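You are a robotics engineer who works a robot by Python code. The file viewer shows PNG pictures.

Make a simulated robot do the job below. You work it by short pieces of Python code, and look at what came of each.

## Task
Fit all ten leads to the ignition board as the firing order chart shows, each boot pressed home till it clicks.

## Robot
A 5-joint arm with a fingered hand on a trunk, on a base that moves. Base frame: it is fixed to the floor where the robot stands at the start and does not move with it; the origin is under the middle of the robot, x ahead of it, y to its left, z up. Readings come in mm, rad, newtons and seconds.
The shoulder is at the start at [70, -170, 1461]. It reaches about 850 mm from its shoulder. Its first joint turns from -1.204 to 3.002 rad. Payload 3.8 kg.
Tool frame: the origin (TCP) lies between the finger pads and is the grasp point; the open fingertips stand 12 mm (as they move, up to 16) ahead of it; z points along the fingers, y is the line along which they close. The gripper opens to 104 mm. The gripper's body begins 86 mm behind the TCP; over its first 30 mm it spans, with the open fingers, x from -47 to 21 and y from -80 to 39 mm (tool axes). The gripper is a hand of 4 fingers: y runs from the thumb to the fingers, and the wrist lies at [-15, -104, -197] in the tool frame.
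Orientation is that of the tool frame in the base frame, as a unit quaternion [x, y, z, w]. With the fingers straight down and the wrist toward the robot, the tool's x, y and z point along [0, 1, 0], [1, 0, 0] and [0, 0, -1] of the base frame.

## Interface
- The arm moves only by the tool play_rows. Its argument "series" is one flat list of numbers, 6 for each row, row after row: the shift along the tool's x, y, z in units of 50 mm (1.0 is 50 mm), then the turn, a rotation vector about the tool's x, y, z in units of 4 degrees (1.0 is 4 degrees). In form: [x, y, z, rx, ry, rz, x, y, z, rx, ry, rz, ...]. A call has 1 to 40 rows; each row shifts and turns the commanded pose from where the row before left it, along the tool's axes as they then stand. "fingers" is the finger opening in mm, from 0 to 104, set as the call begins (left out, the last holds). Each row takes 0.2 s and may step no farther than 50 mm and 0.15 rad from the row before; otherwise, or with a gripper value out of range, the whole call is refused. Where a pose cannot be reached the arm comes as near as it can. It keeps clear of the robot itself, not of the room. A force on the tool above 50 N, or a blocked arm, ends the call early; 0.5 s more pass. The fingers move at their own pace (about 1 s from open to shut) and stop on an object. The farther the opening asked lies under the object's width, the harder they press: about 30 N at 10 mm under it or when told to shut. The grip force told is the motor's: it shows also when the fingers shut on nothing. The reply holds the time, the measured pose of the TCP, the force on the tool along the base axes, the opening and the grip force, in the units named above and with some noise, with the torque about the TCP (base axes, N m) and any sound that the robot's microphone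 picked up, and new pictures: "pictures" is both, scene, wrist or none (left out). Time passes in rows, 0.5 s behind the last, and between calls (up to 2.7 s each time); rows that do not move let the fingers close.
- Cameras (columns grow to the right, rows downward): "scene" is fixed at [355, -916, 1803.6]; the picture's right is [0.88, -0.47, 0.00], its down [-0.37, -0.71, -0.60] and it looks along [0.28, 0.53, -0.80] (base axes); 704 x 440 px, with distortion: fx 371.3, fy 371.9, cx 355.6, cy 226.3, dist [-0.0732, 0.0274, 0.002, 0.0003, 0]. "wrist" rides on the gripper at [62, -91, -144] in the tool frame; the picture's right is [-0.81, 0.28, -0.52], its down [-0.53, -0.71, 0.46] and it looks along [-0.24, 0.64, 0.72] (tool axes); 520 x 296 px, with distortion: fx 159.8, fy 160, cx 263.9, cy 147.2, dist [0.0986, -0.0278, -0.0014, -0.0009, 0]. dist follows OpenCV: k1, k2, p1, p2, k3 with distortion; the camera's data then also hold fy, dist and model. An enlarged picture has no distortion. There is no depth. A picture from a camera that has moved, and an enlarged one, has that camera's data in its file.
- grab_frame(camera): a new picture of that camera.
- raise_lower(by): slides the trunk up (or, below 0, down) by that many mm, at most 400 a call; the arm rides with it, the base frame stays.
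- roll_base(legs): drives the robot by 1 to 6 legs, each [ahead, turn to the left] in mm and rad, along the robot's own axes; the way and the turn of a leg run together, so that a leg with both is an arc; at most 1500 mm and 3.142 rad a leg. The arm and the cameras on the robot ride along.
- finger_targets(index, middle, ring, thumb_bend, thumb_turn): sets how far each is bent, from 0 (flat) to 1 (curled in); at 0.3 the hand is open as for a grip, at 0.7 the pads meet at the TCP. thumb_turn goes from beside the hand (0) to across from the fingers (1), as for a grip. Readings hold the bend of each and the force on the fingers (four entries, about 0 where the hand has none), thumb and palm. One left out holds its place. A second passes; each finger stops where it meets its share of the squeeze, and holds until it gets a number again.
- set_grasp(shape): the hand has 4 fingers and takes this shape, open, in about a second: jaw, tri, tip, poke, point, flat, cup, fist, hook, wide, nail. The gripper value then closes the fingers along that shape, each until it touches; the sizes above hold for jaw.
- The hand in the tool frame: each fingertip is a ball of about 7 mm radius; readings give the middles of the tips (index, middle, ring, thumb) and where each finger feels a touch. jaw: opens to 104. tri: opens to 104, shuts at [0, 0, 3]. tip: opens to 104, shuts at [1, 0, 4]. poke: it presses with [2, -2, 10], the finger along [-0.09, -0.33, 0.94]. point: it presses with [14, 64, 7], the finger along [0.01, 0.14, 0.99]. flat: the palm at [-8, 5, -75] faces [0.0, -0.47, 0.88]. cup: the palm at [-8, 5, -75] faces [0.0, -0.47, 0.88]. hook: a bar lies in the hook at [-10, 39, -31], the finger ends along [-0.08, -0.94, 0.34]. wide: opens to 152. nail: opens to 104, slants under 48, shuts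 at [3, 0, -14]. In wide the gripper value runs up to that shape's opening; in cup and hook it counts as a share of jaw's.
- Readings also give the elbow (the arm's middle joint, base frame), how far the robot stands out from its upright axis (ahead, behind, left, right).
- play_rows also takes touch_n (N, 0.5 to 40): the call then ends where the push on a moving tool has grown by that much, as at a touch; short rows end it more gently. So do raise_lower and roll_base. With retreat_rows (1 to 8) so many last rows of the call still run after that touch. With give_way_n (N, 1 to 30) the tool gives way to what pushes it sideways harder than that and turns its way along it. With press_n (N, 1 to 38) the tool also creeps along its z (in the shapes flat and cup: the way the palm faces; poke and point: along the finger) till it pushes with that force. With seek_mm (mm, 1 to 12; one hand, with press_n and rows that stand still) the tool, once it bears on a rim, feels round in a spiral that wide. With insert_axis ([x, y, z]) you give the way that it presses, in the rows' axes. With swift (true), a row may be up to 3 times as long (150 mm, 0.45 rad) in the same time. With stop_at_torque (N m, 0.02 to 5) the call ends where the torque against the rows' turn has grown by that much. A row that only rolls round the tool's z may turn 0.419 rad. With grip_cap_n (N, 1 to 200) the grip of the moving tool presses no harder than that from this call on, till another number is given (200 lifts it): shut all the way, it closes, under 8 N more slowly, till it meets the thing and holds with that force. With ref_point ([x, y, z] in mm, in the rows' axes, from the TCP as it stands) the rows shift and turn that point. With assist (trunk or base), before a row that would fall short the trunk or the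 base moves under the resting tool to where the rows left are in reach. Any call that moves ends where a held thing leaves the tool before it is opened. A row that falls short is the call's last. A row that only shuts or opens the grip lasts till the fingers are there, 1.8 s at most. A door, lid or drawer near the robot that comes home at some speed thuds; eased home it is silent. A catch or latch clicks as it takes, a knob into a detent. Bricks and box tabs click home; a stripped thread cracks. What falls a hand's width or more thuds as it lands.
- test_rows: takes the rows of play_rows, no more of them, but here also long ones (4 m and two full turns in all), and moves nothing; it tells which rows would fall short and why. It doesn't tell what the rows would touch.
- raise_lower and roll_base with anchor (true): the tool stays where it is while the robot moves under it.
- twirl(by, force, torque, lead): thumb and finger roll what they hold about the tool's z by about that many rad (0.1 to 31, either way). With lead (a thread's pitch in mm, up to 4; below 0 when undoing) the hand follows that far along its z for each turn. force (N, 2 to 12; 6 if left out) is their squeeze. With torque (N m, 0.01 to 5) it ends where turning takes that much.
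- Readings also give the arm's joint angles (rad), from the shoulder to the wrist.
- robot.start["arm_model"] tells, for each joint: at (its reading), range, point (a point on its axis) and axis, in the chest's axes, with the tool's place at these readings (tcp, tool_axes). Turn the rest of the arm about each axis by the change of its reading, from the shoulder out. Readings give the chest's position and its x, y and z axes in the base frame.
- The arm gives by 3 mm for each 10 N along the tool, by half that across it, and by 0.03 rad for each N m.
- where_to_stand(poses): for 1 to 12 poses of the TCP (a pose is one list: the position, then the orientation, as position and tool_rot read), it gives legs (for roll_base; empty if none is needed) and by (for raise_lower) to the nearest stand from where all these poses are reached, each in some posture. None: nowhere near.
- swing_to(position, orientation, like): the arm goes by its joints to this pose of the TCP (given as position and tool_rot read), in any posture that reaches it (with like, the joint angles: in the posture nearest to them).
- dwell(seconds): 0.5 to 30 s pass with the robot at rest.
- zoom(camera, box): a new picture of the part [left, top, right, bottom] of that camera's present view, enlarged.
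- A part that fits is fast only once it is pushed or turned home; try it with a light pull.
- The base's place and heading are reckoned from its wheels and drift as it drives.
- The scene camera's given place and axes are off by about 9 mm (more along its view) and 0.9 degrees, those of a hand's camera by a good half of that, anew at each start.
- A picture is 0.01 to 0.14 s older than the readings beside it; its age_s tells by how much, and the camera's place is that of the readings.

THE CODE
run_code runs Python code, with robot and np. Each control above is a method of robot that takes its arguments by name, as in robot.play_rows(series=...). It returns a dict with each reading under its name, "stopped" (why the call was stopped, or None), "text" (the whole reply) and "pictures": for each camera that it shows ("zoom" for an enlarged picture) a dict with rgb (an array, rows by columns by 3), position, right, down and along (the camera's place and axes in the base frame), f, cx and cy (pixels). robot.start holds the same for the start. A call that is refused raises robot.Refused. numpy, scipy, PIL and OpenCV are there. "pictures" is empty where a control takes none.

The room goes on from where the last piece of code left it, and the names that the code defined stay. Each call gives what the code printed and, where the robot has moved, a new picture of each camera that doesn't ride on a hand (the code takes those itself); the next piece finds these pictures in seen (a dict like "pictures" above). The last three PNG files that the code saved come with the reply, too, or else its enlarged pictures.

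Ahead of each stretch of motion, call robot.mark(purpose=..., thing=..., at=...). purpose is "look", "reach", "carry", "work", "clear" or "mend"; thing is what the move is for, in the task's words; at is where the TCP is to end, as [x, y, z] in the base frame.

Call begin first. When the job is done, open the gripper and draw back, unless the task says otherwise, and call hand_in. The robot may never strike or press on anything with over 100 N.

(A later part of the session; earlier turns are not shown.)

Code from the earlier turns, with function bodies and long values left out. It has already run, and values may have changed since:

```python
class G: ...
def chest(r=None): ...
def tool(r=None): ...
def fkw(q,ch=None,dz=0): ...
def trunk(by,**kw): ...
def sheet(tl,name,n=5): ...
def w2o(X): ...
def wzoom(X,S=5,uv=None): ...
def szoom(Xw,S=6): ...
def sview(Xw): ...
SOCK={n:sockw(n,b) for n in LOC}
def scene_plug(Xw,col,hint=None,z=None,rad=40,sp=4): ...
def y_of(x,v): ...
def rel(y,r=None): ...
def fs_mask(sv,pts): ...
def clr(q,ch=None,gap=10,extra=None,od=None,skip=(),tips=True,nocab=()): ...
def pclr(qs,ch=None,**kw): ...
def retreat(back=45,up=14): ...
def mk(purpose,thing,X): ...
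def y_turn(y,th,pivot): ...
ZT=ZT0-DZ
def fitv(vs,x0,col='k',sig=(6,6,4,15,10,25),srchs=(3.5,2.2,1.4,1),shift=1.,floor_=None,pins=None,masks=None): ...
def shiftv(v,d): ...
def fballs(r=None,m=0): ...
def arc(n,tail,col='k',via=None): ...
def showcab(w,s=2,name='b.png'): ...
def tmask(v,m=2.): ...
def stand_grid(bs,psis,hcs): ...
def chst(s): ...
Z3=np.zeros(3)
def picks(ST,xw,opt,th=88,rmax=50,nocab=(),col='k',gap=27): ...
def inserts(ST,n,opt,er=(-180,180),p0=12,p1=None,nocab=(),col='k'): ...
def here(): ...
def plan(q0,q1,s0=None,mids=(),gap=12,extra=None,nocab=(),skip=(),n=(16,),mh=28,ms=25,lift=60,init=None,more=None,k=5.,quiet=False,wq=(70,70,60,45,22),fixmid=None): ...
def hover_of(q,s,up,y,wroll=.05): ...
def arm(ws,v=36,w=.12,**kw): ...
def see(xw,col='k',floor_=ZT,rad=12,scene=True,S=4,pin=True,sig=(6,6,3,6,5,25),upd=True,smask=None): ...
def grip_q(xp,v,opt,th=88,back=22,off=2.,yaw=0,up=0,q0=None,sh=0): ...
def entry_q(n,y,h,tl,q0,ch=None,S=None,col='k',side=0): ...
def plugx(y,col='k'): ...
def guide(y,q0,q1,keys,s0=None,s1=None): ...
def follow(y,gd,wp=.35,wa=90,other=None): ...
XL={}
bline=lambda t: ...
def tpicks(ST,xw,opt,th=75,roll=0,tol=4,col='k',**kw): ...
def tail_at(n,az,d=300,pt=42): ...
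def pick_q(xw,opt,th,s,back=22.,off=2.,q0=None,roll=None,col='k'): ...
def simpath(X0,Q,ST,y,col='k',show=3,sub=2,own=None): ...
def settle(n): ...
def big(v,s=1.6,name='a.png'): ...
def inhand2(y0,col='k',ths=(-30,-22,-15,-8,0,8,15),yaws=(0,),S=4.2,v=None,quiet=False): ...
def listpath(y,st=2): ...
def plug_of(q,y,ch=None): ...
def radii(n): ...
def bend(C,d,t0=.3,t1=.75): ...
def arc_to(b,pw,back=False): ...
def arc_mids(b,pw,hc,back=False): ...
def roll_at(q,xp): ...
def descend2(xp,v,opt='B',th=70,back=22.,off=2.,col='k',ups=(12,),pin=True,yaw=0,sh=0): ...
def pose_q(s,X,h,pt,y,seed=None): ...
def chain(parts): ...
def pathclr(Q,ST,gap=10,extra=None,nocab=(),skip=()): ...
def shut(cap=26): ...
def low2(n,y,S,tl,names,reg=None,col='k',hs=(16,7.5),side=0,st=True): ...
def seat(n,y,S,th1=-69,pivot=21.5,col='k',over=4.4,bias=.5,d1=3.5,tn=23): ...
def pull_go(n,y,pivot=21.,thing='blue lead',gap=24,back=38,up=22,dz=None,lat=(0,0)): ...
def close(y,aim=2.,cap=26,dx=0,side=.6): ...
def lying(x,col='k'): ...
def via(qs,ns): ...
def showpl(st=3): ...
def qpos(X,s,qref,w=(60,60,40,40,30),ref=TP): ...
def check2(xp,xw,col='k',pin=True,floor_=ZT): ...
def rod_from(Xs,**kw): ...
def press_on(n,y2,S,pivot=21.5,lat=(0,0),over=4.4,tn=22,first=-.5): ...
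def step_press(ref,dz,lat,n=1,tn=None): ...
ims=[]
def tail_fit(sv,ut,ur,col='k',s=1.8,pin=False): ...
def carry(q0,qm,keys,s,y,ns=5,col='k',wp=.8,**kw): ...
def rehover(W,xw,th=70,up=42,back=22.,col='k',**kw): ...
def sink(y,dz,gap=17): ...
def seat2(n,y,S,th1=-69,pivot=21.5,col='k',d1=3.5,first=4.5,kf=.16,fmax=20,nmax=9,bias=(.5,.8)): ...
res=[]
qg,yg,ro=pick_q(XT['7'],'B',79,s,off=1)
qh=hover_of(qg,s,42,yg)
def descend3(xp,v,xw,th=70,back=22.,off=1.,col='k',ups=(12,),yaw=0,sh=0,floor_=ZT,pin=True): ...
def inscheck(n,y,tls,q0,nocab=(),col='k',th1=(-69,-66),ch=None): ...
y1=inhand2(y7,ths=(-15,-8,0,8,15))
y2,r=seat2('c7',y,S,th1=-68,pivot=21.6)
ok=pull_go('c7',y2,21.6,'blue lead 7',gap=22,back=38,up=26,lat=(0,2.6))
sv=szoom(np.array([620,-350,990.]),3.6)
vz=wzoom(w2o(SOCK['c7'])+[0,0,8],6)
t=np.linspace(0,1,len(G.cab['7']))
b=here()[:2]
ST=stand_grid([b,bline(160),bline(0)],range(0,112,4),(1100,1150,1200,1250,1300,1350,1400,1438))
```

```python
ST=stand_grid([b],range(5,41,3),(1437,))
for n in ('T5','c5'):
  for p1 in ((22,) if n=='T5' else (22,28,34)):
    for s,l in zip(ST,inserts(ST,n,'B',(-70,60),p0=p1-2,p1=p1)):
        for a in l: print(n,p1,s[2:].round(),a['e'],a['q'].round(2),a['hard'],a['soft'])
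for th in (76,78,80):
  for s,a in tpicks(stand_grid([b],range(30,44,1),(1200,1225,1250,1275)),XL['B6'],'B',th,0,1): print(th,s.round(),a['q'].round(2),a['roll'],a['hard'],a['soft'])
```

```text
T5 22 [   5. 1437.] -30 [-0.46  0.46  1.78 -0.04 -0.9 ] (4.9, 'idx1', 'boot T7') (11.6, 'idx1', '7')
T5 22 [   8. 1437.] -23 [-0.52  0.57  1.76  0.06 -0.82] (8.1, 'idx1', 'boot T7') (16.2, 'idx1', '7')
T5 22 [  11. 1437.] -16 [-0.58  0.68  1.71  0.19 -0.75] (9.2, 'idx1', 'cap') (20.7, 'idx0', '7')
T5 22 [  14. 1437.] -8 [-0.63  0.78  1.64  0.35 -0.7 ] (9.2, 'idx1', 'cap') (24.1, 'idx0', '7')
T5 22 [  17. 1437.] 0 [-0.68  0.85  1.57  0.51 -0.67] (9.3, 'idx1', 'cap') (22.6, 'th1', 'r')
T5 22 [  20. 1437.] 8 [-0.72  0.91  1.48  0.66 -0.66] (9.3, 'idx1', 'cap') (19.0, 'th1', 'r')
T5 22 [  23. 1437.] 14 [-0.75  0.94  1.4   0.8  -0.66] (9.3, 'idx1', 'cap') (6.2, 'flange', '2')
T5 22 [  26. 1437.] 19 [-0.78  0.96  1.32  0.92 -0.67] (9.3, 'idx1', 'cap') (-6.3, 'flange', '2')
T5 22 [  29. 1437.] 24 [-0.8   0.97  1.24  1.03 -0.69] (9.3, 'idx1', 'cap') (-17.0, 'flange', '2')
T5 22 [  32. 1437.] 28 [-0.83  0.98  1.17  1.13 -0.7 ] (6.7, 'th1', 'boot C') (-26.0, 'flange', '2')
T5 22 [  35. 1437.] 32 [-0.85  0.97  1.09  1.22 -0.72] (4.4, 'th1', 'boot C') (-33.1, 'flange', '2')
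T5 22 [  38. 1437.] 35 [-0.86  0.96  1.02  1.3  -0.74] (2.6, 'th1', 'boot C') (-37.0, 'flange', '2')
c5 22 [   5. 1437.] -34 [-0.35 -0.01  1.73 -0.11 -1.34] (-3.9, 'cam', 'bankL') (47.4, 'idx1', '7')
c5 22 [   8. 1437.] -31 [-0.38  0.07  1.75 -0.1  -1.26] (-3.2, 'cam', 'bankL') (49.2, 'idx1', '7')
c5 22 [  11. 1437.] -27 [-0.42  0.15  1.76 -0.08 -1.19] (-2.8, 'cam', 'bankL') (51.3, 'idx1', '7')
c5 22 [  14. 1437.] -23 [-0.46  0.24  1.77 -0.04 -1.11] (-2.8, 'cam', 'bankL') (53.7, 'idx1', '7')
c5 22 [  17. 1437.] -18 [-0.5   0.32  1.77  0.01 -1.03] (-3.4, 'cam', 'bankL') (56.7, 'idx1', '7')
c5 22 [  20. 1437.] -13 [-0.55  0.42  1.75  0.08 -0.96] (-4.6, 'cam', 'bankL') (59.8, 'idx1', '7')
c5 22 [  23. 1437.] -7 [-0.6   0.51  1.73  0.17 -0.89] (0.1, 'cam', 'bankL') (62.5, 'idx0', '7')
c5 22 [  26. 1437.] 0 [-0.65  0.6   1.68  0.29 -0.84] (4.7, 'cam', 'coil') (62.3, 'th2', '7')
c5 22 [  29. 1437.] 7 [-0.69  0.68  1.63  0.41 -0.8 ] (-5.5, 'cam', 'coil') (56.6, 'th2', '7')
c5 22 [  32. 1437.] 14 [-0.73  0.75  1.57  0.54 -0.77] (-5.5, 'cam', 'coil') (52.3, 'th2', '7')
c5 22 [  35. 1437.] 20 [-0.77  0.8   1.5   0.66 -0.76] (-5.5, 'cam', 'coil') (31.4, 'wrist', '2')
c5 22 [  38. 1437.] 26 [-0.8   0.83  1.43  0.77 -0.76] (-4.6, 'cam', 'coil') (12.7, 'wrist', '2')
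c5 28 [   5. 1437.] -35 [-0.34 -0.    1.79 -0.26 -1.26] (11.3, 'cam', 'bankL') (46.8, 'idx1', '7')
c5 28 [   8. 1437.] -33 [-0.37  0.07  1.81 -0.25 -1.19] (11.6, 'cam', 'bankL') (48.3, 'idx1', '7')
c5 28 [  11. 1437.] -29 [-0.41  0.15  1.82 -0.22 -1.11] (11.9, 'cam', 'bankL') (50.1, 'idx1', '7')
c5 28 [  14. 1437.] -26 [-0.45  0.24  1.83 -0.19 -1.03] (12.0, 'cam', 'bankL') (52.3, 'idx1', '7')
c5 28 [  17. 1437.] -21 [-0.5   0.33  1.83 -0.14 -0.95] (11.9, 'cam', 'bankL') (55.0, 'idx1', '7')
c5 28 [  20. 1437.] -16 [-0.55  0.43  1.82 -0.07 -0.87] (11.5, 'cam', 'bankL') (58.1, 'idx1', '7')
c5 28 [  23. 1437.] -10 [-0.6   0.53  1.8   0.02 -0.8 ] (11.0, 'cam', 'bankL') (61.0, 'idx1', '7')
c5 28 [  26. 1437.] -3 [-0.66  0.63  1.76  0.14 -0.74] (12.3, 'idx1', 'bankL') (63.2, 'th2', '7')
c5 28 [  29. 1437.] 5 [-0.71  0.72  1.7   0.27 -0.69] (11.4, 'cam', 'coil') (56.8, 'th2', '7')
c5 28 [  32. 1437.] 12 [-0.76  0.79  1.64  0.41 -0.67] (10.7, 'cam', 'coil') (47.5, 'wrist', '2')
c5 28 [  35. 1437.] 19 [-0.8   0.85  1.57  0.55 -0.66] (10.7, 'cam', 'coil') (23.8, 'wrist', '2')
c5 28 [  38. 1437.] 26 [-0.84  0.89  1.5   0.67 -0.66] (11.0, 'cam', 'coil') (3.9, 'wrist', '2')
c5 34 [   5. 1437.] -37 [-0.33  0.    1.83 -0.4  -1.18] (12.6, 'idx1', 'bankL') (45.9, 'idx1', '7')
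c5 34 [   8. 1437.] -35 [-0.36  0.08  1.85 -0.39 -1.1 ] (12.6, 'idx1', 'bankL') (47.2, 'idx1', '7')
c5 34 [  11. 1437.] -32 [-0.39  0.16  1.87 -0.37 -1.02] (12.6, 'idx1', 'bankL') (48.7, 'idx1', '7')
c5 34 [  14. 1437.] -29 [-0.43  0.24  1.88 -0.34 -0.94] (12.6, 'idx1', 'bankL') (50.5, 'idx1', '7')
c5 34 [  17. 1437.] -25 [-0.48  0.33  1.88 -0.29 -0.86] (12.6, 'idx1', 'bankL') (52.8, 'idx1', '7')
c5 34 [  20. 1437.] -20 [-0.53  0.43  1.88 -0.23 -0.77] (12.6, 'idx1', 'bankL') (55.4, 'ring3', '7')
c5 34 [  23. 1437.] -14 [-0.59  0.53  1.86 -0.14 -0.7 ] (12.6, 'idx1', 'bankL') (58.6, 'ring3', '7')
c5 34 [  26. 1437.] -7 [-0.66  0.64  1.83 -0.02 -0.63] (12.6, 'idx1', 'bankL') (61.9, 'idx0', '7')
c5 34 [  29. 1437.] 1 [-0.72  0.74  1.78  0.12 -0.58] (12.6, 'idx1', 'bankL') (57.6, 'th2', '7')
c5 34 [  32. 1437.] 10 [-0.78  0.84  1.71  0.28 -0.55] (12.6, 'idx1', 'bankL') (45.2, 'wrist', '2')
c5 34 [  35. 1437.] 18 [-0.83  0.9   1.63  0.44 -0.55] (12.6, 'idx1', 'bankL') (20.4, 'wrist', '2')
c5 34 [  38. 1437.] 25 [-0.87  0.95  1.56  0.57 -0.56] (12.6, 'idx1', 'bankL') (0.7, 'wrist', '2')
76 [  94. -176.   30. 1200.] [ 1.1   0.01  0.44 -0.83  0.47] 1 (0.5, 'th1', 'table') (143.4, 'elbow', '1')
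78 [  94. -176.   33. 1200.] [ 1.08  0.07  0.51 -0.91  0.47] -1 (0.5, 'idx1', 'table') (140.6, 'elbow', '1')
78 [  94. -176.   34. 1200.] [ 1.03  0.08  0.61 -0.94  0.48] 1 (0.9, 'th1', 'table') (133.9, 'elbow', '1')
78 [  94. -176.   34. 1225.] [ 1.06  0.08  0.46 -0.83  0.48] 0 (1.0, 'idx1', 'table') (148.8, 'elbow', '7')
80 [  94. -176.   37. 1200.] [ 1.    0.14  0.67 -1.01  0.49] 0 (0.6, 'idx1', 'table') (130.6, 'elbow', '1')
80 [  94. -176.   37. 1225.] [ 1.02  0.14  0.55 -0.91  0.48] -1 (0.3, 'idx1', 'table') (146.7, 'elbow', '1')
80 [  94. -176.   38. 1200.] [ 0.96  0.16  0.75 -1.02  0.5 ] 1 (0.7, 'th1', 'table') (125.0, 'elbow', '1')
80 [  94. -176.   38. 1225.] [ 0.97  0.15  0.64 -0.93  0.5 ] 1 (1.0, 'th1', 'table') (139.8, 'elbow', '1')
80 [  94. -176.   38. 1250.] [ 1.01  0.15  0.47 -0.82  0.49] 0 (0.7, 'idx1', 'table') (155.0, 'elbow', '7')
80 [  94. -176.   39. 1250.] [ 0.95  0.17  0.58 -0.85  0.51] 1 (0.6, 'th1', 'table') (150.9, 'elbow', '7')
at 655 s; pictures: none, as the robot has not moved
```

```python
s0=here(); SP=np.r_[s0[:3],1188.]
for th in (75,76,77): qg,yg,ro=pick_q(XL['B6'],'B',th,SP); print(th,qg.round(2),ro)
qg,yg,ro=pick_q(XL['B6'],'B',76,SP); qh=hover_of(qg,SP,42,yg); print(qh,clr(qh,chst(SP),26,od=Z3))
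res=[]
for X in ((560,-250,1060),(540,-200,1100)):
    qm0=qpos(X,s0,G.q*.65+qh*.35)
    W=plan(G.q,qh,n=(18,),gap=26,mh=45,ms=40,lift=0,init=via([G.q,qm0,qh],(6,12))); res.append((G.pl['cost'],W,dict(G.pl)))
res.sort(key=lambda t:t[0]); W=res[0][1]; G.pl=res[0][2]; showpl(2); print(pathclr(*chain([(qh,s0,SP)]),gap=26))
```

```text
75 [ 1.06  0.    0.56 -0.87  0.47] 2.6266829789773944
76 [ 1.13  0.    0.43 -0.85  0.47] 0.24415213832301727
Traceback (most recent call last):
  File "code442", line 2, in <module>
    for th in (75,76,77): qg,yg,ro=pick_q(XL['B6'],'B',th,SP); print(th,qg.round(2),ro)
                                   ~~~~~~^^^^^^^^^^^^^^^^^^^^
  File "code268", line 3, in pick_q
    ro=[np.degrees(np.arctan2(-Rw[:,2]@up[:,1],-Rw[:,2]@up[:,2])) for q,Rw in L_]; i=int(np.argmin(np.abs(ro))); return L_[i][0],yy,ro[i]
                                                                                         ~~~~~~~~~^^^^^^^^^^^^
ValueError: attempt to get argmin of an empty sequence
at 655 s; pictures: none, as the robot has not moved
```

```python
for hc_ in (1160,1140,1120):
  SP=np.r_[s0[:3],hc_]
  for th in (75,76,77):
    try: qg,yg,ro=pick_q(XL['B6'],'B',th,SP); print(hc_,th,qg.round(2),round(ro,1),clr(qg,chst(SP),26,od=Z3))
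    except Exception as e: pass
SP=np.r_[s0[:3],1140.]; qg,yg,ro=pick_q(XL['B6'],'B',76,SP); qh=hover_of(qg,SP,42,yg); print(qh,clr(qh,chst(SP),26,od=Z3))
res=[]
for X in ((560,-250,1060),(540,-200,1100)):
    qm0=qpos(X,s0,G.q*.65+qh*.35)
    W=plan(G.q,qh,n=(18,),gap=26,mh=45,ms=40,lift=0,init=via([G.q,qm0,qh],(6,12))); res.append((G.pl['cost'],W,dict(G.pl)))
res.sort(key=lambda t:t[0]); W=res[0][1]; G.pl=res[0][2]; showpl(2); print(pathclr(*chain([(qh,s0,SP)]),gap=26))
```

```text
1160 75 [ 1.06  0.    0.66 -0.97  0.47] 2.6 ((-2.1, 'th1', 'table'), (119.8, 'elbow', '1'))
1160 76 [ 1.12  0.    0.56 -0.97  0.47] 0.3 ((-0.6, 'idx1', 'table'), (126.0, 'elbow', '1'))
1160 77 [ 1.19  0.    0.41 -0.95  0.46] -2.1 ((-2.0, 'idx1', 'table'), (136.2, 'elbow', '1'))
1140 75 [ 1.07  0.    0.71 -1.03  0.47] 2.6 ((-2.1, 'th1', 'table'), (110.9, 'elbow', '1'))
1140 76 [ 1.12  0.    0.62 -1.03  0.47] 0.3 ((-0.6, 'idx1', 'table'), (116.5, 'elbow', '1'))
1140 77 [ 1.19  0.    0.5  -1.02  0.46] -2.1 ((-2.0, 'idx1', 'table'), (125.0, 'elbow', '1'))
1120 75 [ 1.08  0.    0.75 -1.08  0.47] 2.6 ((-2.1, 'th1', 'table'), (102.2, 'elbow', '1'))
1120 76 [ 1.13  0.    0.66 -1.09  0.47] 0.3 ((-0.6, 'idx1', 'table'), (107.7, 'elbow', '1'))
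1120 77 [ 1.19  0.    0.55 -1.09  0.46] -2.1 ((-2.0, 'idx1', 'table'), (115.6, 'elbow', '1'))
[ 1.08  0.02  0.82 -1.16  0.45] ((37.9, 'th1', 'table'), (108.5, 'elbow', '1'))
cost 6712 hard 39 th0 @1 soft 39 th0 @1 top 1191 len 552
cost 6712 hard 39 th0 @1 soft 39 th0 @1 top 1191 len 552
[  29. 1437.] [ 600. -322.  976.] [ 0.87  0.16 -0.47] [-0.72  0.92  1.76  0.25 -0.58]
[  29. 1437.] [ 585. -275.  991.] [ 0.87  0.13 -0.48] [-0.7   0.8   1.91  0.09 -0.58]
[  29. 1437.] [ 604. -231. 1010.] [ 0.84  0.06 -0.54] [-0.57  0.64  1.99 -0.08 -0.45]
[  29. 1437.] [ 640. -187. 1030.] [ 0.78  0.04 -0.63] [-0.39  0.47  2.   -0.27 -0.28]
[  29. 1437.] [ 683. -141. 1051.] [ 0.69  0.07 -0.72] [-0.17  0.33  1.96 -0.47 -0.12]
[  29. 1437.] [ 729.  -93. 1073.] [ 0.58  0.12 -0.81] [ 0.06  0.22  1.87 -0.69  0.01]
[  29. 1437.] [ 772.  -46. 1097.] [ 0.44  0.17 -0.88] [ 0.31  0.14  1.71 -0.89  0.11]
[  29. 1437.] [ 809.    0. 1124.] [ 0.29  0.21 -0.94] [ 0.57  0.08  1.49 -1.06  0.2 ]
[  29. 1437.] [ 839.   43. 1155.] [ 0.13  0.24 -0.96] [ 0.83  0.05  1.18 -1.16  0.31]
[  29. 1437.] [ 860.   81. 1191.] [ 0.01  0.29 -0.96] [ 1.08  0.02  0.82 -1.16  0.45]
[  29. 1437.] [ 860.   81. 1191.] [ 0.01  0.29 -0.96] [ 1.08  0.02  0.82 -1.16  0.45]
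hard 38 th1 @11 soft 64 elbow @0
at 655 s; pictures: none, as the robot has not moved
```

```python
SP=np.r_[s0[:3],1150.]; qg,yg,ro=pick_q(XL['B6'],'B',76,SP); qh=hover_of(qg,SP,42,yg)
W=plan(G.q,qh,n=(18,),gap=26,mh=45,ms=40,lift=0,init=np.vstack([G.pl['Q'][:-1],qh]))
mk('reach','blue lead for cylinder 5',fkw(qg,chst(SP))[0]); arm(list(W[0]),fingers=26); trunk(SP[3]-chest()[0][2],touch_n=8) if False else trunk(SP[3]-chest()[0][2]); print(here())
xp,v=see(XL['B6']); print(xp)
for th in (75,76,77):
    q=grip_q(xp,v,'B',th=th,off=.5); print(th,q.round(2),roll_at(q,xp),clr(q,gap=26))
```

```text
cost 6641 hard 39 th0 @1 soft 39 th0 @1 top 1181 len 548
t 660.1 stop None pos [ 850.    75.3 1180.6] F [0.1, 0.2, -1.5] M [-0.02, 0.01, 0.01] gap 26.6 grip 0.0 hc 1436.8 psi 29.7 
t 663.7 stop None pos [851.   74.1 896.8] F [-0.8, 0.1, -0.3] M [-0.03, 0.0, -0.01] gap 26.6 grip 0.1 hc 1149.4 psi 29.7 
[  93.06 -175.89   29.49 1149.4 ]
fit [847.43 101.82 869.36  97.54  -1.93  -3.04] sd [0.1 0.1 0.2 0.3 0.4 1.9] shift [] [124] 0.16
fit [847.41 101.8  869.36  97.62  -1.89  -1.81] sd [0.1 0.1 0.2 0.3 0.4 1.4] shift [-0.42 -0.19 -0.59] [124, 94] 0.14
moved [ 1.9 -5.2  2.1 -1.   1.  -2.9]
[847.41 101.8  869.36  97.62  -1.89  -1.81]
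75 [ 1.13  0.01  0.57 -1.01  0.48] -0.6194678694929049 ((-1.0, 'idx1', 'table'), (123.8, 'elbow', '1'))
76 [ 1.21  0.01  0.43 -0.99  0.48] -2.9555126445836994 ((-2.5, 'idx1', 'table'), (134.1, 'elbow', '1'))
Traceback (most recent call last):
  File "code444", line 6, in <module>
    q=grip_q(xp,v,'B',th=th,off=.5); print(th,q.round(2),roll_at(q,xp),clr(q,gap=26))
  File "code243", line 21, in grip_q
    Q,err,_,_=ik5((ch[1].T@(X-ch[0]))[None],(ch[1].T@aw)[None],c,hand_R(y)[:,0],np.array(G.q if q0 is None else q0)[None]); assert err[0]<.05,err; return Q[0]
                                                                                                                                   ^^^^^^^^^^
AssertionError: [0.79]
at 664 s; pictures: scene, a.png
```

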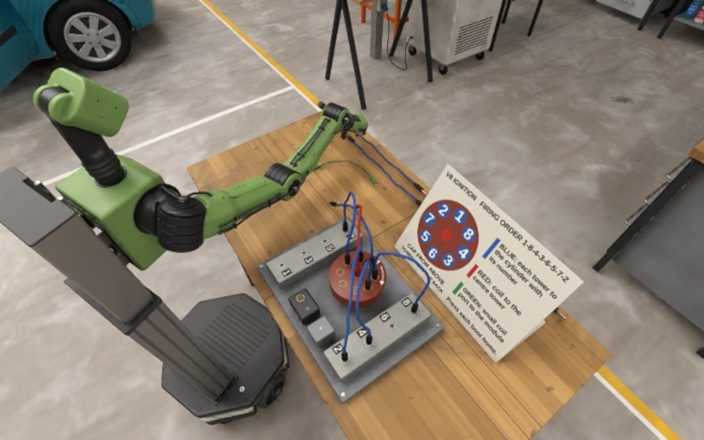

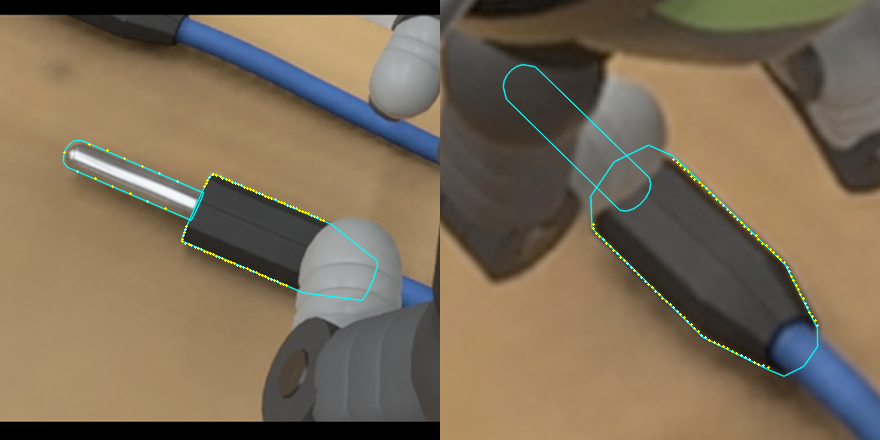

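```python
def descend3(xp,v,xw,th=70,back=22.,off=1.,col='k',ups=(12,),yaw=0,sh=0,floor_=ZT,pin=True,**kw):
    qs=[grip_q(xp,v,'B',th=th,back=back,off=off,up=u,yaw=yaw,sh=sh) for u in list(ups)+[0]]; print(qs[-1].round(2),'roll %.1f'%roll_at(qs[-1],xp),clr(qs[-1],gap=24))
    r=arm(qs,v=14,still=1,**kw); print(r['finger forces']); return check3(xp,xw,col,floor_,pin)
def check3(xp,xw,col='k',floor_=ZT,pin=True):
    p,R=tool(); v2=wzoom(p+R@np.array([8,0,-10]),5.5); sv=shiftv(sview(xw[:3]),[0,0,-1.]); best=None
    x=fitv([v2,sv],xp,col,sig=(2,2,1.,2.5,2,25),floor_=floor_+1.5 if floor_ else None,masks=[tmask(v2),fs_mask(sv,fballs(m=1))],pins=[pin,pin],srchs=(3,2,1.4,.9),shift=1.5); sheet(G.tl,'c.png'); y=y_of(x,v2); print(y); rel(y); G.v=v2; return x,y
x,y=descend3(xp,v,XL['B6'],th=74.5,off=1.,sh=-1.5,fingers=22)
```

```text
[ 1.1   0.01  0.64 -1.02  0.49] roll 0.5 ((-0.0, 'th1', 'table'), (119.4, 'elbow', '1'))
t 665.0 stop None pos [849.6  83.9 853.9] F [0.0, -0.6, 0.7] M [0.01, 0.02, 0.02] gap 22.3 grip 0.1 hc 1151.4 psi 29.7 {'touch': [None, [-9.8, 3.3, -22.9], None, None]}
[0.0, 1.0, 0.1, 0.0, 0.1, 0.1]
fit [847.93 102.79 868.94  96.9   -0.11   2.9 ] sd [0.1 0.1 0.2 0.2 0.2 0.5] shift [-0.39 -0.53 -0.79] [135, 38] 0.15
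[ 23.08   2.13  -8.27 -72.38   0.51   0.  ]
   index back 21.8 boot outward by -0.4 side 16.4
   middle back 42.8 boot outward by 27.0 side -5.4
   thumb back 22.3 boot outward by 0.7 side -21.0
at 665 s; pictures: scene, c.png
```

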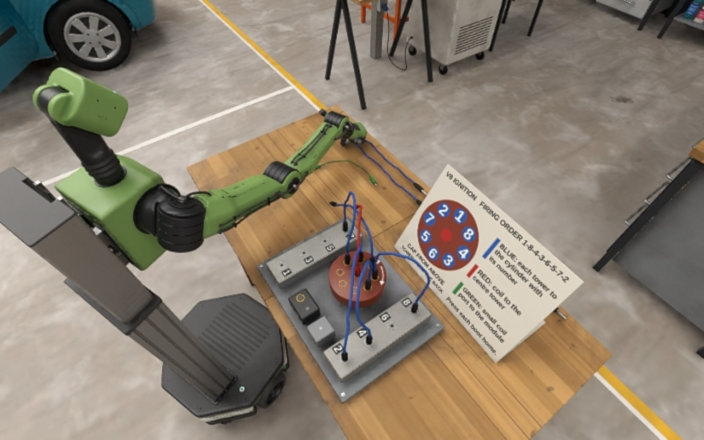

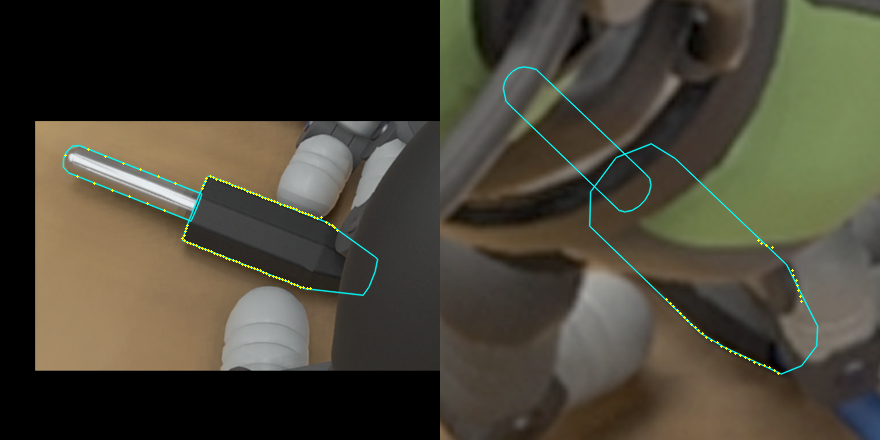

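```python
r=close(y,aim=.4); y=inhand2(y,ths=(-8,0,8)); rel(y)
```

```text
t 666.7 stop None pos [850.3  82.7 854.3] F [0.2, 0.1, 0.3] M [0.01, 0.01, 0.02] gap 10.0 grip 26.0 hc 1151.3 psi 29.7 {'mean force': [-0.05, -0.23, 0.13], 'touch': [[4.2, 8.5, -14.2], None, None, [3.6, -8.6, -13.6]]}
   [21.7, 0.1, 0.1, 0.1, 22.1, 0.1] [[4.0, 12.3, -14.1], [-9.1, -3.6, -53.6], [-25.5, -7.3, -62.0], [3.2, -12.0, -16.4]] [0.74, 0.98, 1.0, 0.5, 1.0]
in hand [ 22.2   0.3  -6.4 -71.5  -0.6   2.9] ([82], 0.07)
   index back 19.8 boot outward by 1.6 side 11.8
   middle back 44.6 boot outward by 34.9 side -4.4
   thumb back 21.0 boot outward by 3.5 side -12.5
at 667 s; pictures: scene, a.png
```

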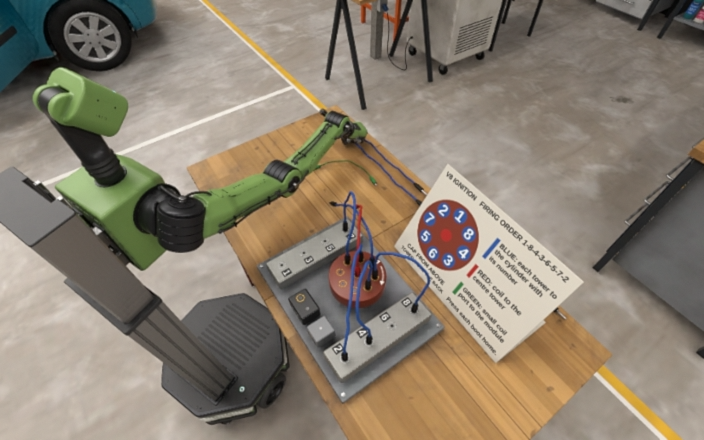

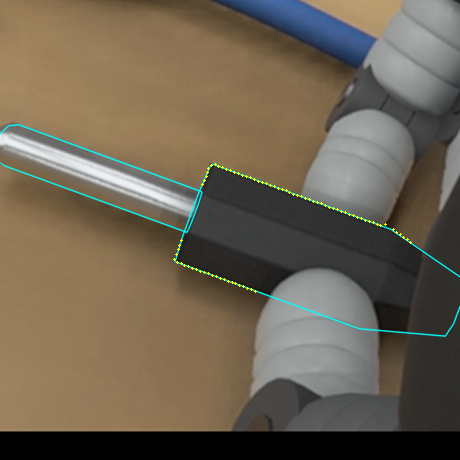

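```python
y5=y.copy(); y5[5]=0; s0=here(); b=s0[:2]
ST=stand_grid([b],(20,23,26,29.5),(1460,1482))
for n in ('T5','c5'):
  for p1 in (22,28):
    for s,l in zip(ST,inserts(ST,n,'B',(-70,60),p0=p1-2,p1=p1)):
        for a in l: print(n,p1,s[2:].round(),a['e'],a['q'].round(2),a['hard'],a['soft'])
```

```text
T5 22 [  20. 1460.] 1 [-0.67  0.81  1.45  0.6  -0.7 ] (9.3, 'idx1', 'cap') (22.8, 'th1', 'r')
T5 22 [  20. 1482.] -3 [-0.62  0.72  1.4   0.57 -0.73] (9.3, 'idx1', 'cap') (24.6, 'idx0', '7')
T5 22 [  23. 1460.] 7 [-0.7   0.85  1.37  0.73 -0.69] (9.3, 'idx1', 'cap') (19.6, 'th1', 'r')
T5 22 [  23. 1482.] 2 [-0.66  0.76  1.33  0.69 -0.72] (9.3, 'idx1', 'cap') (22.9, 'th1', 'r')
T5 22 [  26. 1460.] 13 [-0.73  0.87  1.29  0.85 -0.69] (9.3, 'idx1', 'cap') (10.6, 'flange', '2')
T5 22 [  26. 1482.] 7 [-0.68  0.79  1.26  0.81 -0.72] (9.3, 'idx1', 'cap') (20.0, 'th1', 'r')
T5 22 [  30. 1460.] 18 [-0.76  0.89  1.2   0.98 -0.7 ] (9.3, 'idx1', 'cap') (-2.2, 'flange', '2')
T5 22 [  30. 1482.] 13 [-0.71  0.81  1.17  0.93 -0.72] (9.3, 'idx1', 'cap') (12.6, 'flange', '2')
T5 28 [  20. 1460.] 0 [-0.7   0.86  1.52  0.48 -0.59] (9.5, 'idx1', 'cap') (22.6, 'th1', 'r')
T5 28 [  20. 1482.] -6 [-0.65  0.76  1.48  0.43 -0.63] (9.5, 'idx1', 'cap') (24.2, 'idx0', '7')
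T5 28 [  23. 1460.] 6 [-0.74  0.9   1.44  0.63 -0.59] (9.5, 'idx1', 'cap') (19.1, 'th1', 'r')
T5 28 [  23. 1482.] 1 [-0.69  0.81  1.41  0.57 -0.62] (9.5, 'idx1', 'cap') (22.8, 'th1', 'r')
T5 28 [  26. 1460.] 12 [-0.78  0.93  1.36  0.76 -0.59] (9.5, 'idx1', 'cap') (7.5, 'flange', '2')
T5 28 [  26. 1482.] 6 [-0.73  0.84  1.34  0.69 -0.62] (9.5, 'idx1', 'cap') (19.7, 'th1', 'r')
T5 28 [  30. 1460.] 18 [-0.81  0.95  1.27  0.89 -0.61] (9.5, 'idx1', 'cap') (-4.8, 'flange', '2')
T5 28 [  30. 1482.] 12 [-0.76  0.86  1.25  0.83 -0.62] (9.5, 'idx1', 'cap') (9.8, 'flange', '2')
c5 22 [  20. 1460.] -14 [-0.51  0.37  1.66  0.14 -0.99] (-4.2, 'cam', 'bankL') (59.0, 'idx1', '7')
c5 22 [  20. 1482.] -16 [-0.47  0.33  1.56  0.19 -1.03] (-3.9, 'cam', 'bankL') (58.0, 'idx1', '7')
c5 22 [  23. 1460.] -9 [-0.56  0.45  1.63  0.21 -0.93] (-4.0, 'cam', 'bankL') (61.6, 'idx1', '7')
c5 22 [  23. 1482.] -11 [-0.52  0.4   1.54  0.26 -0.97] (-5.0, 'cam', 'bankL') (60.7, 'idx1', '7')
c5 22 [  26. 1460.] -3 [-0.6   0.53  1.6   0.3  -0.88] (8.3, 'cam', 'bankL') (63.7, 'idx0', '7')
c5 22 [  26. 1482.] -6 [-0.56  0.46  1.52  0.33 -0.92] (2.0, 'cam', 'bankL') (62.8, 'idx0', '7')
c5 22 [  30. 1460.] 4 [-0.65  0.61  1.55  0.42 -0.84] (-2.9, 'cam', 'coil') (60.0, 'th2', '7')
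c5 22 [  30. 1482.] 1 [-0.6   0.53  1.47  0.44 -0.88] (3.8, 'cam', 'coil') (63.7, 'th2', '7')
c5 28 [  20. 1460.] -17 [-0.51  0.38  1.73 -0.02 -0.9 ] (11.6, 'cam', 'bankL') (57.4, 'idx1', '7')
c5 28 [  20. 1482.] -18 [-0.48  0.34  1.63  0.04 -0.94] (11.7, 'cam', 'bankL') (56.5, 'idx1', '7')
c5 28 [  23. 1460.] -12 [-0.56  0.46  1.71  0.06 -0.84] (11.1, 'cam', 'bankL') (60.0, 'idx1', '7')
c5 28 [  23. 1482.] -14 [-0.52  0.41  1.62  0.1  -0.88] (11.2, 'cam', 'bankL') (59.1, 'idx1', '7')
c5 28 [  26. 1460.] -6 [-0.61  0.55  1.68  0.15 -0.78] (12.3, 'idx1', 'bankL') (62.5, 'idx0', '7')
c5 28 [  26. 1482.] -9 [-0.57  0.48  1.6   0.18 -0.83] (11.7, 'cam', 'bankL') (61.6, 'idx1', '7')
c5 28 [  30. 1460.] 1 [-0.67  0.64  1.63  0.28 -0.73] (12.3, 'idx1', 'bankL') (60.6, 'th2', '7')
c5 28 [  30. 1482.] -2 [-0.62  0.56  1.55  0.29 -0.78] (12.3, 'idx1', 'bankL') (63.9, 'idx0', '7')
at 667 s; pictures: none, as the robot has not moved
```

```python
SI=np.r_[b,s0[2],1482.]; yP=y5.copy(); yP=y_turn(y5,-75,21)
qI,e=entry_q('T5',yP,22,-5,[-.71,.85,1.25,.9,-.7],ch=chst(SI),S=SOCK['T5']); print(qI.round(2),e,clr(qI,chst(SI),od=Z3))
keys=[((835,125,1250),108,20),((775,85,1260),140,40),((690,-10,1245),190,55),((605,-160,1220),245,66),((550,-320,1190),292,70)]
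q=G.q
for X,h,pt in keys+[((525,-380,1120),300,72),((515,-430,1040),300,85)]:
    L_=pose_q(SI,X,h,pt,yP,seed=q); print(X,[a.round(2) for a in L_]); q=L_[0] if L_ else q
```

```text
[-0.78  0.96  1.19  1.09 -0.69] 24.451313533855885 ((19.2, 'th1', 'boot C'), (3.8, 'flange', '2'))
(835, 125, 1250) [array([ 0.64, -0.05,  1.2 , -0.22, -0.24])]
(775, 85, 1260) [array([ 0.8 , -0.07,  1.45, -1.29, -0.61])]
(690, -10, 1245) [array([ 0.6 , -0.06,  1.9 , -1.71, -1.23])]
(605, -160, 1220) []
(550, -320, 1190) []
(525, -380, 1120) []
(515, -430, 1040) [array([-0.95,  1.15,  1.33,  1.21, -0.88])]
at 667 s; pictures: none, as the robot has not moved
```

```python
for z in (1200,1140):
  for h,pt in ((215,62),(245,68),(275,70),(300,72),(320,75)):
    o=[]
    for X in ((680,-40),(640,-120),(600,-160),(620,-220),(570,-240),(590,-300),(540,-320),(570,-370),(530,-380)):
        L_=pose_q(SI,np.r_[X,z],h,pt,yP,seed=qI); o.append('%s'%(L_[0].round(1).tolist() if L_ else '-'))
    print(z,h,pt,' '.join(o))
```

```text
1200 215 62 [0.4, -0.0, 2.0, -1.5, -1.5] [0.2, 0.1, 2.3, -1.6, -1.4] - [-0.6, 1.8, 1.9, 0.6, 0.2] [-0.7, 1.7, 1.8, 1.0, 0.0] [-0.7, 1.7, 1.5, 1.3, -0.0] [-0.9, 1.8, 1.5, 1.5, -0.2] [-0.9, 1.8, 1.3, 1.6, -0.2] [-1.0, 1.8, 1.3, 1.8, -0.4]
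1200 245 68 [0.3, -0.1, 2.1, -1.3, -1.7] [0.1, 0.1, 2.3, -1.4, -1.5] - [-0.7, 1.8, 1.9, 0.6, -0.1] [-0.8, 1.9, 1.8, 1.0, -0.2] [-0.8, 1.9, 1.5, 1.3, -0.3] - - -
1200 275 70 [0.2, -0.1, 2.1, -1.1, -1.8] [-0.1, 0.1, 2.3, -1.1, -1.6] - [-0.7, 1.8, 1.9, 0.7, -0.3] [-0.8, 2.0, 1.7, 1.1, -0.4] [-1.0, 2.1, 1.5, 1.5, -0.6] - - -
1200 300 72 [0.1, -0.1, 2.1, -0.8, -1.8] [-0.2, 0.1, 2.3, -0.8, -1.6] - [-0.7, 1.8, 1.9, 0.7, -0.5] [-0.8, 2.0, 1.7, 1.1, -0.6] - - - -
1200 320 75 [0.0, -0.1, 2.1, -0.6, -1.8] [-0.2, 0.1, 2.3, -0.6, -1.5] - [-0.7, 1.7, 1.8, 0.7, -0.6] [-0.8, 1.9, 1.7, 1.1, -0.7] - - - -
1140 215 62 [0.3, -0.0, 1.9, -1.3, -1.5] [0.1, 0.1, 2.2, -1.4, -1.4] [-0.1, 0.2, 2.4, -1.4, -1.3] [-0.1, 0.4, 2.3, -1.4, -1.1] [-0.8, 1.7, 1.9, 0.6, -0.0] [-0.8, 1.7, 1.6, 1.0, -0.1] [-0.9, 1.7, 1.6, 1.2, -0.2] [-0.9, 1.7, 1.4, 1.3, -0.2] [-1.0, 1.7, 1.4, 1.5, -0.3]
1140 245 68 [0.2, -0.1, 2.0, -1.1, -1.7] [-0.0, 0.1, 2.2, -1.1, -1.5] [-0.2, 0.2, 2.4, -1.1, -1.4] [-0.3, 0.5, 2.4, -1.0, -1.1] [-0.8, 1.7, 1.9, 0.6, -0.3] [-0.9, 1.8, 1.6, 1.0, -0.3] [-1.0, 1.9, 1.6, 1.3, -0.5] [-1.0, 1.8, 1.4, 1.4, -0.5] -
1140 275 70 [0.1, -0.1, 2.0, -0.9, -1.8] [-0.2, 0.1, 2.2, -0.8, -1.6] [-0.3, 0.2, 2.3, -0.8, -1.5] [-0.4, 0.7, 2.3, -0.7, -1.1] [-0.8, 1.8, 1.9, 0.7, -0.5] [-0.9, 1.8, 1.6, 1.1, -0.6] - - -
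1140 300 72 [-0.0, -0.1, 1.9, -0.6, -1.8] [-0.2, 0.1, 2.2, -0.6, -1.6] [-0.4, 0.3, 2.3, -0.5, -1.5] [-0.6, 1.0, 2.2, -0.2, -0.8] [-0.8, 1.7, 1.9, 0.7, -0.7] [-0.9, 1.8, 1.6, 1.1, -0.7] - - -
1140 320 75 [-0.0, -0.1, 1.9, -0.4, -1.7] [-0.3, 0.1, 2.1, -0.4, -1.5] [-0.4, 0.3, 2.2, -0.3, -1.4] [-0.6, 1.2, 2.0, 0.2, -0.8] [-0.8, 1.6, 1.9, 0.7, -0.7] [-0.9, 1.7, 1.6, 1.1, -0.8] - - -
at 667 s; pictures: none, as the robot has not moved
```

```python
for az,d_,h,pt in ((90,275,90,42),(90,275,120,42),(100,275,100,42),(110,275,110,42),(90,240,90,55),(100,240,100,55),(100,240,140,55),(120,260,120,45)):
    x=tail_at('T5',az,d_,pt); x[3]=h
    print(x[:5].round(),[(th,a['roll'],a['q'].round(1).tolist(),a['hard'],a['soft'][0]) for th in (72,) for a in picks(SI[None],x,'B',th,70,gap=24)[0]])
```

```text
[ 544. -178.  882.   90.   42.] []
[ 544. -178.  882.  120.   42.] [(72, 35, [-0.4, 0.2, 1.5, 0.1, -0.3], (17.0, 'th1', 'table'), 76.6)]
[ 497. -182.  882.  100.   42.] [(72, 70, [-0.4, 0.1, 1.0, 1.0, -0.5], (-21.7, 'cam', 'table'), 137.5)]
[ 450. -195.  882.  110.   42.] [(72, 55, [-0.6, 0.1, 1.3, 0.7, -0.4], (9.8, 'th1', 'table'), 173.8)]
[ 544. -213.  882.   90.   55.] []
[ 503. -217.  882.  100.   55.] []
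[ 503. -217.  882.  140.   55.] [(72, 18, [-0.5, 0.2, 1.7, -0.1, -0.6], (14.8, 'th1', 'plate'), 109.9)]
[ 414. -228.  882.  120.   45.] [(72, 42, [-0.7, 0.2, 1.5, 0.5, -0.4], (0.7, 'th1', 'plate'), 193.3)]
at 667 s; pictures: none, as the robot has not moved
```

```python
keys=[((835,125,1250),108,20),((775,95,1260),140,40),((690,20,1235),195,57),((600,-50,1185),280,70),((545,-170,1095),290,80),((505,-320,1055),290,84),((505,-435,1030),250,86)]
qk=[]; q=G.q
for X,h,pt in keys:
    L_=pose_q(SI,X,h,pt,yP,seed=q); print(X,[a.round(2) for a in L_]); q=L_[0] if L_ else qpos(X,SI,q); qk.append(q)
init=via([G.q]+qk+[qI],[4]*8); gd=guide(yP,G.q,qI,keys,SI,SI)
plan(G.q,qI,SI,n=(32,),extra=plugx(yP,'k'),more=follow(yP,gd,wp=.8,wa=45),lift=0,init=init,mh=25,ms=22); Qr=G.pl['Q'].copy(); listpath(yP,2)
X6=np.array([[860,73,867],[868,0,864],[880,-80,864],[890,-160,864],[902,-230,864],[908,-281,867],[910,-351,866.]])
Q,ST=chain([([G.q],s0),(G.q,s0,SI),(Qr,SI)]); G.lying=True
out=simpath(X6,Q,ST,yP,'k',show=3); G.lying=False; Xs=settle('T5')
```

```text
(835, 125, 1250) [array([ 0.64, -0.05,  1.2 , -0.22, -0.24])]
(775, 95, 1260) [array([ 0.8 , -0.08,  1.43, -1.26, -0.61])]
(690, 20, 1235) [array([ 0.59, -0.12,  1.85, -1.62, -1.31])]
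(600, -50, 1185) [array([-0.11, -0.28,  2.31, -1.  , -2.02])]
(545, -170, 1095) [array([-0.58,  0.18,  2.25, -0.34, -1.42])]
(505, -320, 1055) [array([-0.97,  1.2 ,  1.73,  0.82, -0.87])]
(505, -435, 1030) [array([-0.95,  1.11,  1.32,  1.2 , -0.82])]
cost 12333 hard 31 plug @31 soft 15 flange @31 top 1262 len 827
[  30. 1482.] [ 855.  113. 1199.   98.   -3.] [ 1.1   0.01  0.63 -1.01  0.48] e 97
[  30. 1482.] [ 839.  121. 1236.  112.    7.] [ 1.03 -0.02  0.88 -1.08  0.18] e 105
[  30. 1482.] [ 814.  116. 1255.  125.   21.] [ 0.94 -0.05  1.12 -1.16 -0.18] e -39
[  30. 1482.] [ 780.   97. 1259.  139.   37.] [ 0.84 -0.07  1.36 -1.28 -0.55] e -28
[  30. 1482.] [ 744.   70. 1254.  157.   50.] [ 0.73 -0.1   1.59 -1.39 -0.89] e -17
[  30. 1482.] [ 708.   39. 1243.  179.   60.] [ 0.59 -0.12  1.81 -1.47 -1.21] e -7
[  30. 1482.] [ 672.    9. 1227. -154.   68.] [ 0.41 -0.15  2.03 -1.45 -1.49] e 2
[  30. 1482.] [ 636.  -19. 1208. -118.   72.] [ 0.18 -0.2   2.21 -1.32 -1.75] e 9
[  30. 1482.] [ 605.  -52. 1183.  -94.   73.] [-0.06 -0.23  2.31 -1.08 -1.89] e 9
[  30. 1482.] [ 580.  -93. 1150.  -85.   77.] [-0.29 -0.18  2.32 -0.76 -1.79] e 2
[  30. 1482.] [ 559. -141. 1115.  -57.   81.] [-0.5   0.03  2.26 -0.38 -1.54] e -2
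[  30. 1482.] [ 538. -191. 1086.  -20.   79.] [-0.68  0.38  2.13  0.04 -1.29] e 9
[  30. 1482.] [ 519. -244. 1066.   -4.   78.] [-0.81  0.75  1.93  0.47 -1.1 ] e 28
[  30. 1482.] [ 507. -308. 1053.    4.   83.] [-0.9   1.    1.71  0.84 -0.96] e 40
[  30. 1482.] [ 505. -373. 1042.  -27.   88.] [-0.94  1.1   1.5   1.07 -0.87] e 43
[  30. 1482.] [ 515. -423. 1023. -148.   86.] [-0.9   1.06  1.33  1.15 -0.76] e 36
[  30. 1482.] [ 546. -452.  994. -156.   85.] [-0.78  0.96  1.19  1.09 -0.69] e 24
 0.0 plug [855. 113. 869.  98.  -3.] tail [ 913. -355.  868.] pitch -1 cab (180, 'r') hand 21 ring2 chart 27
 3.0 plug [855. 113. 940.  98.  -3.] tail [ 914. -346.  867.] pitch -0 cab (179, 'r') hand 23 ring2 chart 36
 6.0 plug [ 855.  113. 1010.   98.   -3.] tail [ 911. -326.  862.] pitch 9 cab (181, 'r') hand 24 ring2 chart 56
 9.0 plug [ 855.  113. 1081.   98.   -3.] tail [ 907. -291.  862.] pitch 22 cab (184, 'r') hand 24 ring2 chart 91
12.0 plug [ 855.  113. 1152.   98.   -3.] tail [ 901. -236.  862.] pitch 41 cab (182, 'r') hand 25 ring2 chart 146
15.0 plug [ 855.  113. 1199.   98.   -3.] tail [ 894. -177.  862.] pitch 58 cab (180, 'r') hand 25 ring2 chart 206
18.0 plug [ 828.  120. 1248.  118.   14.] tail [912. -44. 890.] pitch 85 cab (259, 'r') hand 28 ring2 chart 337
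21.0 plug [ 780.   97. 1259.  139.   37.] tail [932. -32. 946.] pitch 84 cab (292, 'r') hand 29 ring2 chart 349
24.0 plug [ 726.   54. 1249.  167.   55.] tail [925.  10. 971.] pitch 83 cab (323, 'r') hand 29 ring2 chart 392
27.0 plug [ 672.    9. 1227. -154.   68.] tail [854. 100. 972.] pitch 82 cab (348, '1') hand 26 ring2 chart 470
30.0 plug [ 620.  -35. 1197. -103.   72.] tail [666. 163. 950.] pitch 82 cab (335, '1') hand 19 ring2 chart 464
33.0 plug [ 580.  -93. 1150.  -85.   77.] tail [564. 107. 911.] pitch 81 cab (272, '7') hand 14 ring2 chart 431
36.0 plug [ 548. -166. 1100.  -35.   80.] tail [384. -52. 867.] pitch 81 cab (197, '7') hand 6 ring4 chart 387
39.0 plug [ 519. -244. 1066.   -4.   78.] tail [336. -97. 862.] pitch 72 cab (152, '7') hand 11 ring2 chart 355
42.0 plug [ 504. -341. 1048.    0.   86.] tail [ 339. -145.  862.] pitch 65 cab (129, '7') hand 15 ring2 chart 324
45.0 plug [ 515. -423. 1023. -148.   86.] tail [ 372. -185.  862.] pitch 59 cab (68, '7') hand 18 ring2 chart 293
47.0 plug [ 546. -452.  994. -156.   85.] tail [ 386. -195.  862.] pitch 50 cab (31, '7') hand 16 ring2 chart 254
tail [ 385. -192.  862.] rear [ 406. -227.  916.] top 1059.0 [('1', np.float64(85.0)), ('8', np.float64(92.0)), ('4', np.float64(85.0)), ('2', np.float64(60.0)), ('r', np.float64(46.0)), ('7', np.float64(35.0))]
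at 667 s; pictures: none, as the robot has not moved
```

```python
keys=[((835,125,1250),108,20),((775,95,1262),140,40),((690,20,1240),195,57),((615,-45,1185),272,70),((570,-160,1095),285,78),((520,-310,1055),290,82),((508,-432,1030),250,86)]
gd=guide(yP,G.q,qI,keys,SI,SI)
plan(G.q,qI,SI,n=(32,),extra=plugx(yP,'k'),more=follow(yP,gd,wp=.9,wa=130),lift=0,init=Qr,mh=25,ms=22); Qr=G.pl['Q'].copy(); listpath(yP,2)
Q,ST=chain([([G.q],s0),(G.q,s0,SI),(Qr,SI)]); G.lying=True
out=simpath(X6,Q,ST,yP,'k',show=3); G.lying=False; Xs=settle('T5')
```

```text
cost 14428 hard 31 plug @31 soft 16 flange @31 top 1265 len 823
[  30. 1482.] [ 855.  113. 1199.   98.   -3.] [ 1.1   0.01  0.63 -1.01  0.48] e 97
[  30. 1482.] [ 843.  120. 1237.  113.    8.] [ 0.98 -0.02  0.95 -1.03  0.13] e 103
[  30. 1482.] [ 817.  115. 1257.  124.   24.] [ 0.88 -0.05  1.21 -1.06 -0.24] e -34
[  30. 1482.] [ 782.   98. 1262.  137.   39.] [ 0.81 -0.08  1.41 -1.21 -0.57] e -26
[  30. 1482.] [ 745.   71. 1258.  156.   49.] [ 0.75 -0.1   1.58 -1.4  -0.87] e -18
[  30. 1482.] [ 709.   40. 1248. -179.   56.] [ 0.65 -0.12  1.76 -1.55 -1.17] e -8
[  30. 1482.] [ 675.   11. 1232. -157.   62.] [ 0.49 -0.14  1.97 -1.57 -1.42] e 1
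[  30. 1482.] [ 644.  -17. 1209. -122.   69.] [ 0.24 -0.18  2.17 -1.41 -1.73] e 10
[  30. 1482.] [ 617.  -50. 1181.  -93.   70.] [-0.02 -0.2   2.27 -1.12 -1.9 ] e 12
[  30. 1482.] [ 595.  -92. 1145.  -85.   73.] [-0.23 -0.13  2.28 -0.82 -1.81] e 7
[  30. 1482.] [ 577. -143. 1110.  -77.   77.] [-0.43  0.07  2.25 -0.52 -1.55] e 3
[  30. 1482.] [ 558. -195. 1083.  -60.   80.] [-0.62  0.42  2.17 -0.19 -1.22] e 9
[  30. 1482.] [ 538. -246. 1061.  -54.   81.] [-0.79  0.83  2.01  0.23 -0.98] e 27
[  30. 1482.] [ 522. -305. 1049.  -59.   83.] [-0.91  1.1   1.78  0.67 -0.88] e 42
[  30. 1482.] [ 513. -370. 1040.  -74.   85.] [-0.96  1.16  1.55  0.98 -0.86] e 46
[  30. 1482.] [ 517. -420. 1023. -119.   86.] [-0.91  1.08  1.35  1.12 -0.79] e 38
[  30. 1482.] [ 546. -452.  994. -156.   85.] [-0.78  0.96  1.19  1.09 -0.69] e 24
 0.0 plug [855. 113. 869.  98.  -3.] tail [ 913. -355.  868.] pitch -1 cab (180, 'r') hand 21 ring2 chart 27
 3.0 plug [855. 113. 940.  98.  -3.] tail [ 914. -346.  867.] pitch -0 cab (179, 'r') hand 23 ring2 chart 36
 6.0 plug [ 855.  113. 1010.   98.   -3.] tail [ 911. -326.  862.] pitch 9 cab (181, 'r') hand 24 ring2 chart 56
 9.0 plug [ 855.  113. 1081.   98.   -3.] tail [ 907. -291.  862.] pitch 22 cab (184, 'r') hand 24 ring2 chart 91
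12.0 plug [ 855.  113. 1152.   98.   -3.] tail [ 901. -236.  862.] pitch 41 cab (182, 'r') hand 25 ring2 chart 146
15.0 plug [ 855.  113. 1199.   98.   -3.] tail [ 894. -177.  862.] pitch 58 cab (180, 'r') hand 25 ring2 chart 206
18.0 plug [ 832.  119. 1249.  118.   16.] tail [917. -46. 895.] pitch 85 cab (262, 'r') hand 29 ring2 chart 335
21.0 plug [ 782.   98. 1262.  137.   39.] tail [929. -38. 951.] pitch 84 cab (288, 'r') hand 29 ring2 chart 343
24.0 plug [ 727.   56. 1253.  169.   53.] tail [927.  16. 971.] pitch 83 cab (328, 'r') hand 29 ring2 chart 398
27.0 plug [ 675.   11. 1232. -157.   62.] tail [863.  90. 966.] pitch 82 cab (344, '1') hand 27 ring2 chart 465
30.0 plug [ 630.  -33. 1196. -103.   69.] tail [675. 165. 944.] pitch 82 cab (336, '1') hand 19 ring2 chart 461
33.0 plug [ 595.  -92. 1145.  -85.   73.] tail [579. 109. 899.] pitch 82 cab (270, '7') hand 14 ring2 chart 422
36.0 plug [ 568. -169. 1095.  -69.   79.] tail [493.  21. 863.] pitch 80 cab (186, '7') hand 12 ring2 chart 369
39.0 plug [ 538. -246. 1061.  -54.   81.] tail [475.  -0. 862.] pitch 68 cab (134, '7') hand 17 ring2 chart 336
42.0 plug [ 516. -338. 1045.  -65.   84.] tail [468. -72. 862.] pitch 63 cab (120, '7') hand 21 ring2 chart 313
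45.0 plug [ 517. -420. 1023. -119.   86.] tail [ 479. -136.  862.] pitch 57 cab (68, '7') hand 22 ring2 chart 292
47.0 plug [ 546. -452.  994. -156.   85.] tail [ 486. -150.  862.] pitch 49 cab (31, '7') hand 19 ring2 chart 254
tail [ 486. -148.  862.] rear [ 494. -189.  914.] top 1058.0 [('1', np.float64(85.0)), ('8', np.float64(92.0)), ('4', np.float64(85.0)), ('2', np.float64(58.0)), ('r', np.float64(46.0)), ('7', np.float64(34.0))]
at 667 s; pictures: none, as the robot has not moved
```

```python
keys[0]=((838,125,1256),101,22); keys[1]=((788,100,1272),134,42); gd=guide(yP,G.q,qI,keys,SI,SI)
plan(G.q,qI,SI,n=(32,),extra=plugx(yP,'k'),more=follow(yP,gd,wp=.9,wa=130),lift=0,init=Qr,mh=25,ms=22); Qr=G.pl['Q'].copy(); print([plug_of(q,yP,chst(SI))[:5].round() for q in Qr[1:6]])
mk('carry','blue lead 5 to its tower',SOCK['T5']+[10,0,60])
trunk(1482-chest()[0][2]); r=arm(list(Qr[1:21]),v=24,w=.1); print(r['finger forces'],here())
y1=inhand2(y5,ths=(-15,-8,0,8)); rel(y1); sv=szoom(np.array([620,-60,980.]),2.6); big(sv,1.8,'b.png')
```

```text
cost 17030 hard 31 plug @31 soft 16 flange @31 top 1276 len 841
[array([ 853.,  118., 1222.,  106.,    1.]), array([ 848.,  120., 1241.,  112.,    8.]), array([ 838.,  119., 1255.,  117.,   17.]), array([ 825.,  116., 1265.,  120.,   26.]), array([ 809.,  110., 1269.,  125.,   35.])]
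t 671.1 stop None pos [ 849.6   83.3 1184.5] F [0.0, 0.9, 0.1] M [0.05, -0.01, -0.04] gap 10.0 grip 27.0 hc 1481.1 psi 29.7 {'touch': [[3.3, 8.2, -12.9], None, None, [3.4, -7.6, -14.3]]}
t 679.5 stop None pos [ 704.2   13.1 1249.7] F [-0.8, 0.0, -0.1] M [0.03, 0.03, 0.04] gap 10.0 grip 25.9 hc 1480.7 psi 29.7 {'touch': [[2.3, 6.5, -13.4], None, None, [3.6, -7.5, -15.2]]}
Traceback (most recent call last):
  File "code453", line 4, in <module>
    trunk(1482-chest()[0][2]); r=arm(list(Qr[1:21]),v=24,w=.1); print(r['finger forces'],here())
                                 ~~~^^^^^^^^^^^^^^^^^^^^^^^^^^
  File "code239", line 9, in arm
    else: raise Exception('no rows found')
          ^^^^^^^^^^^^^^^^^^^^^^^^^^^^^^^^
Exception: no rows found
at 680 s; pictures: scene
```

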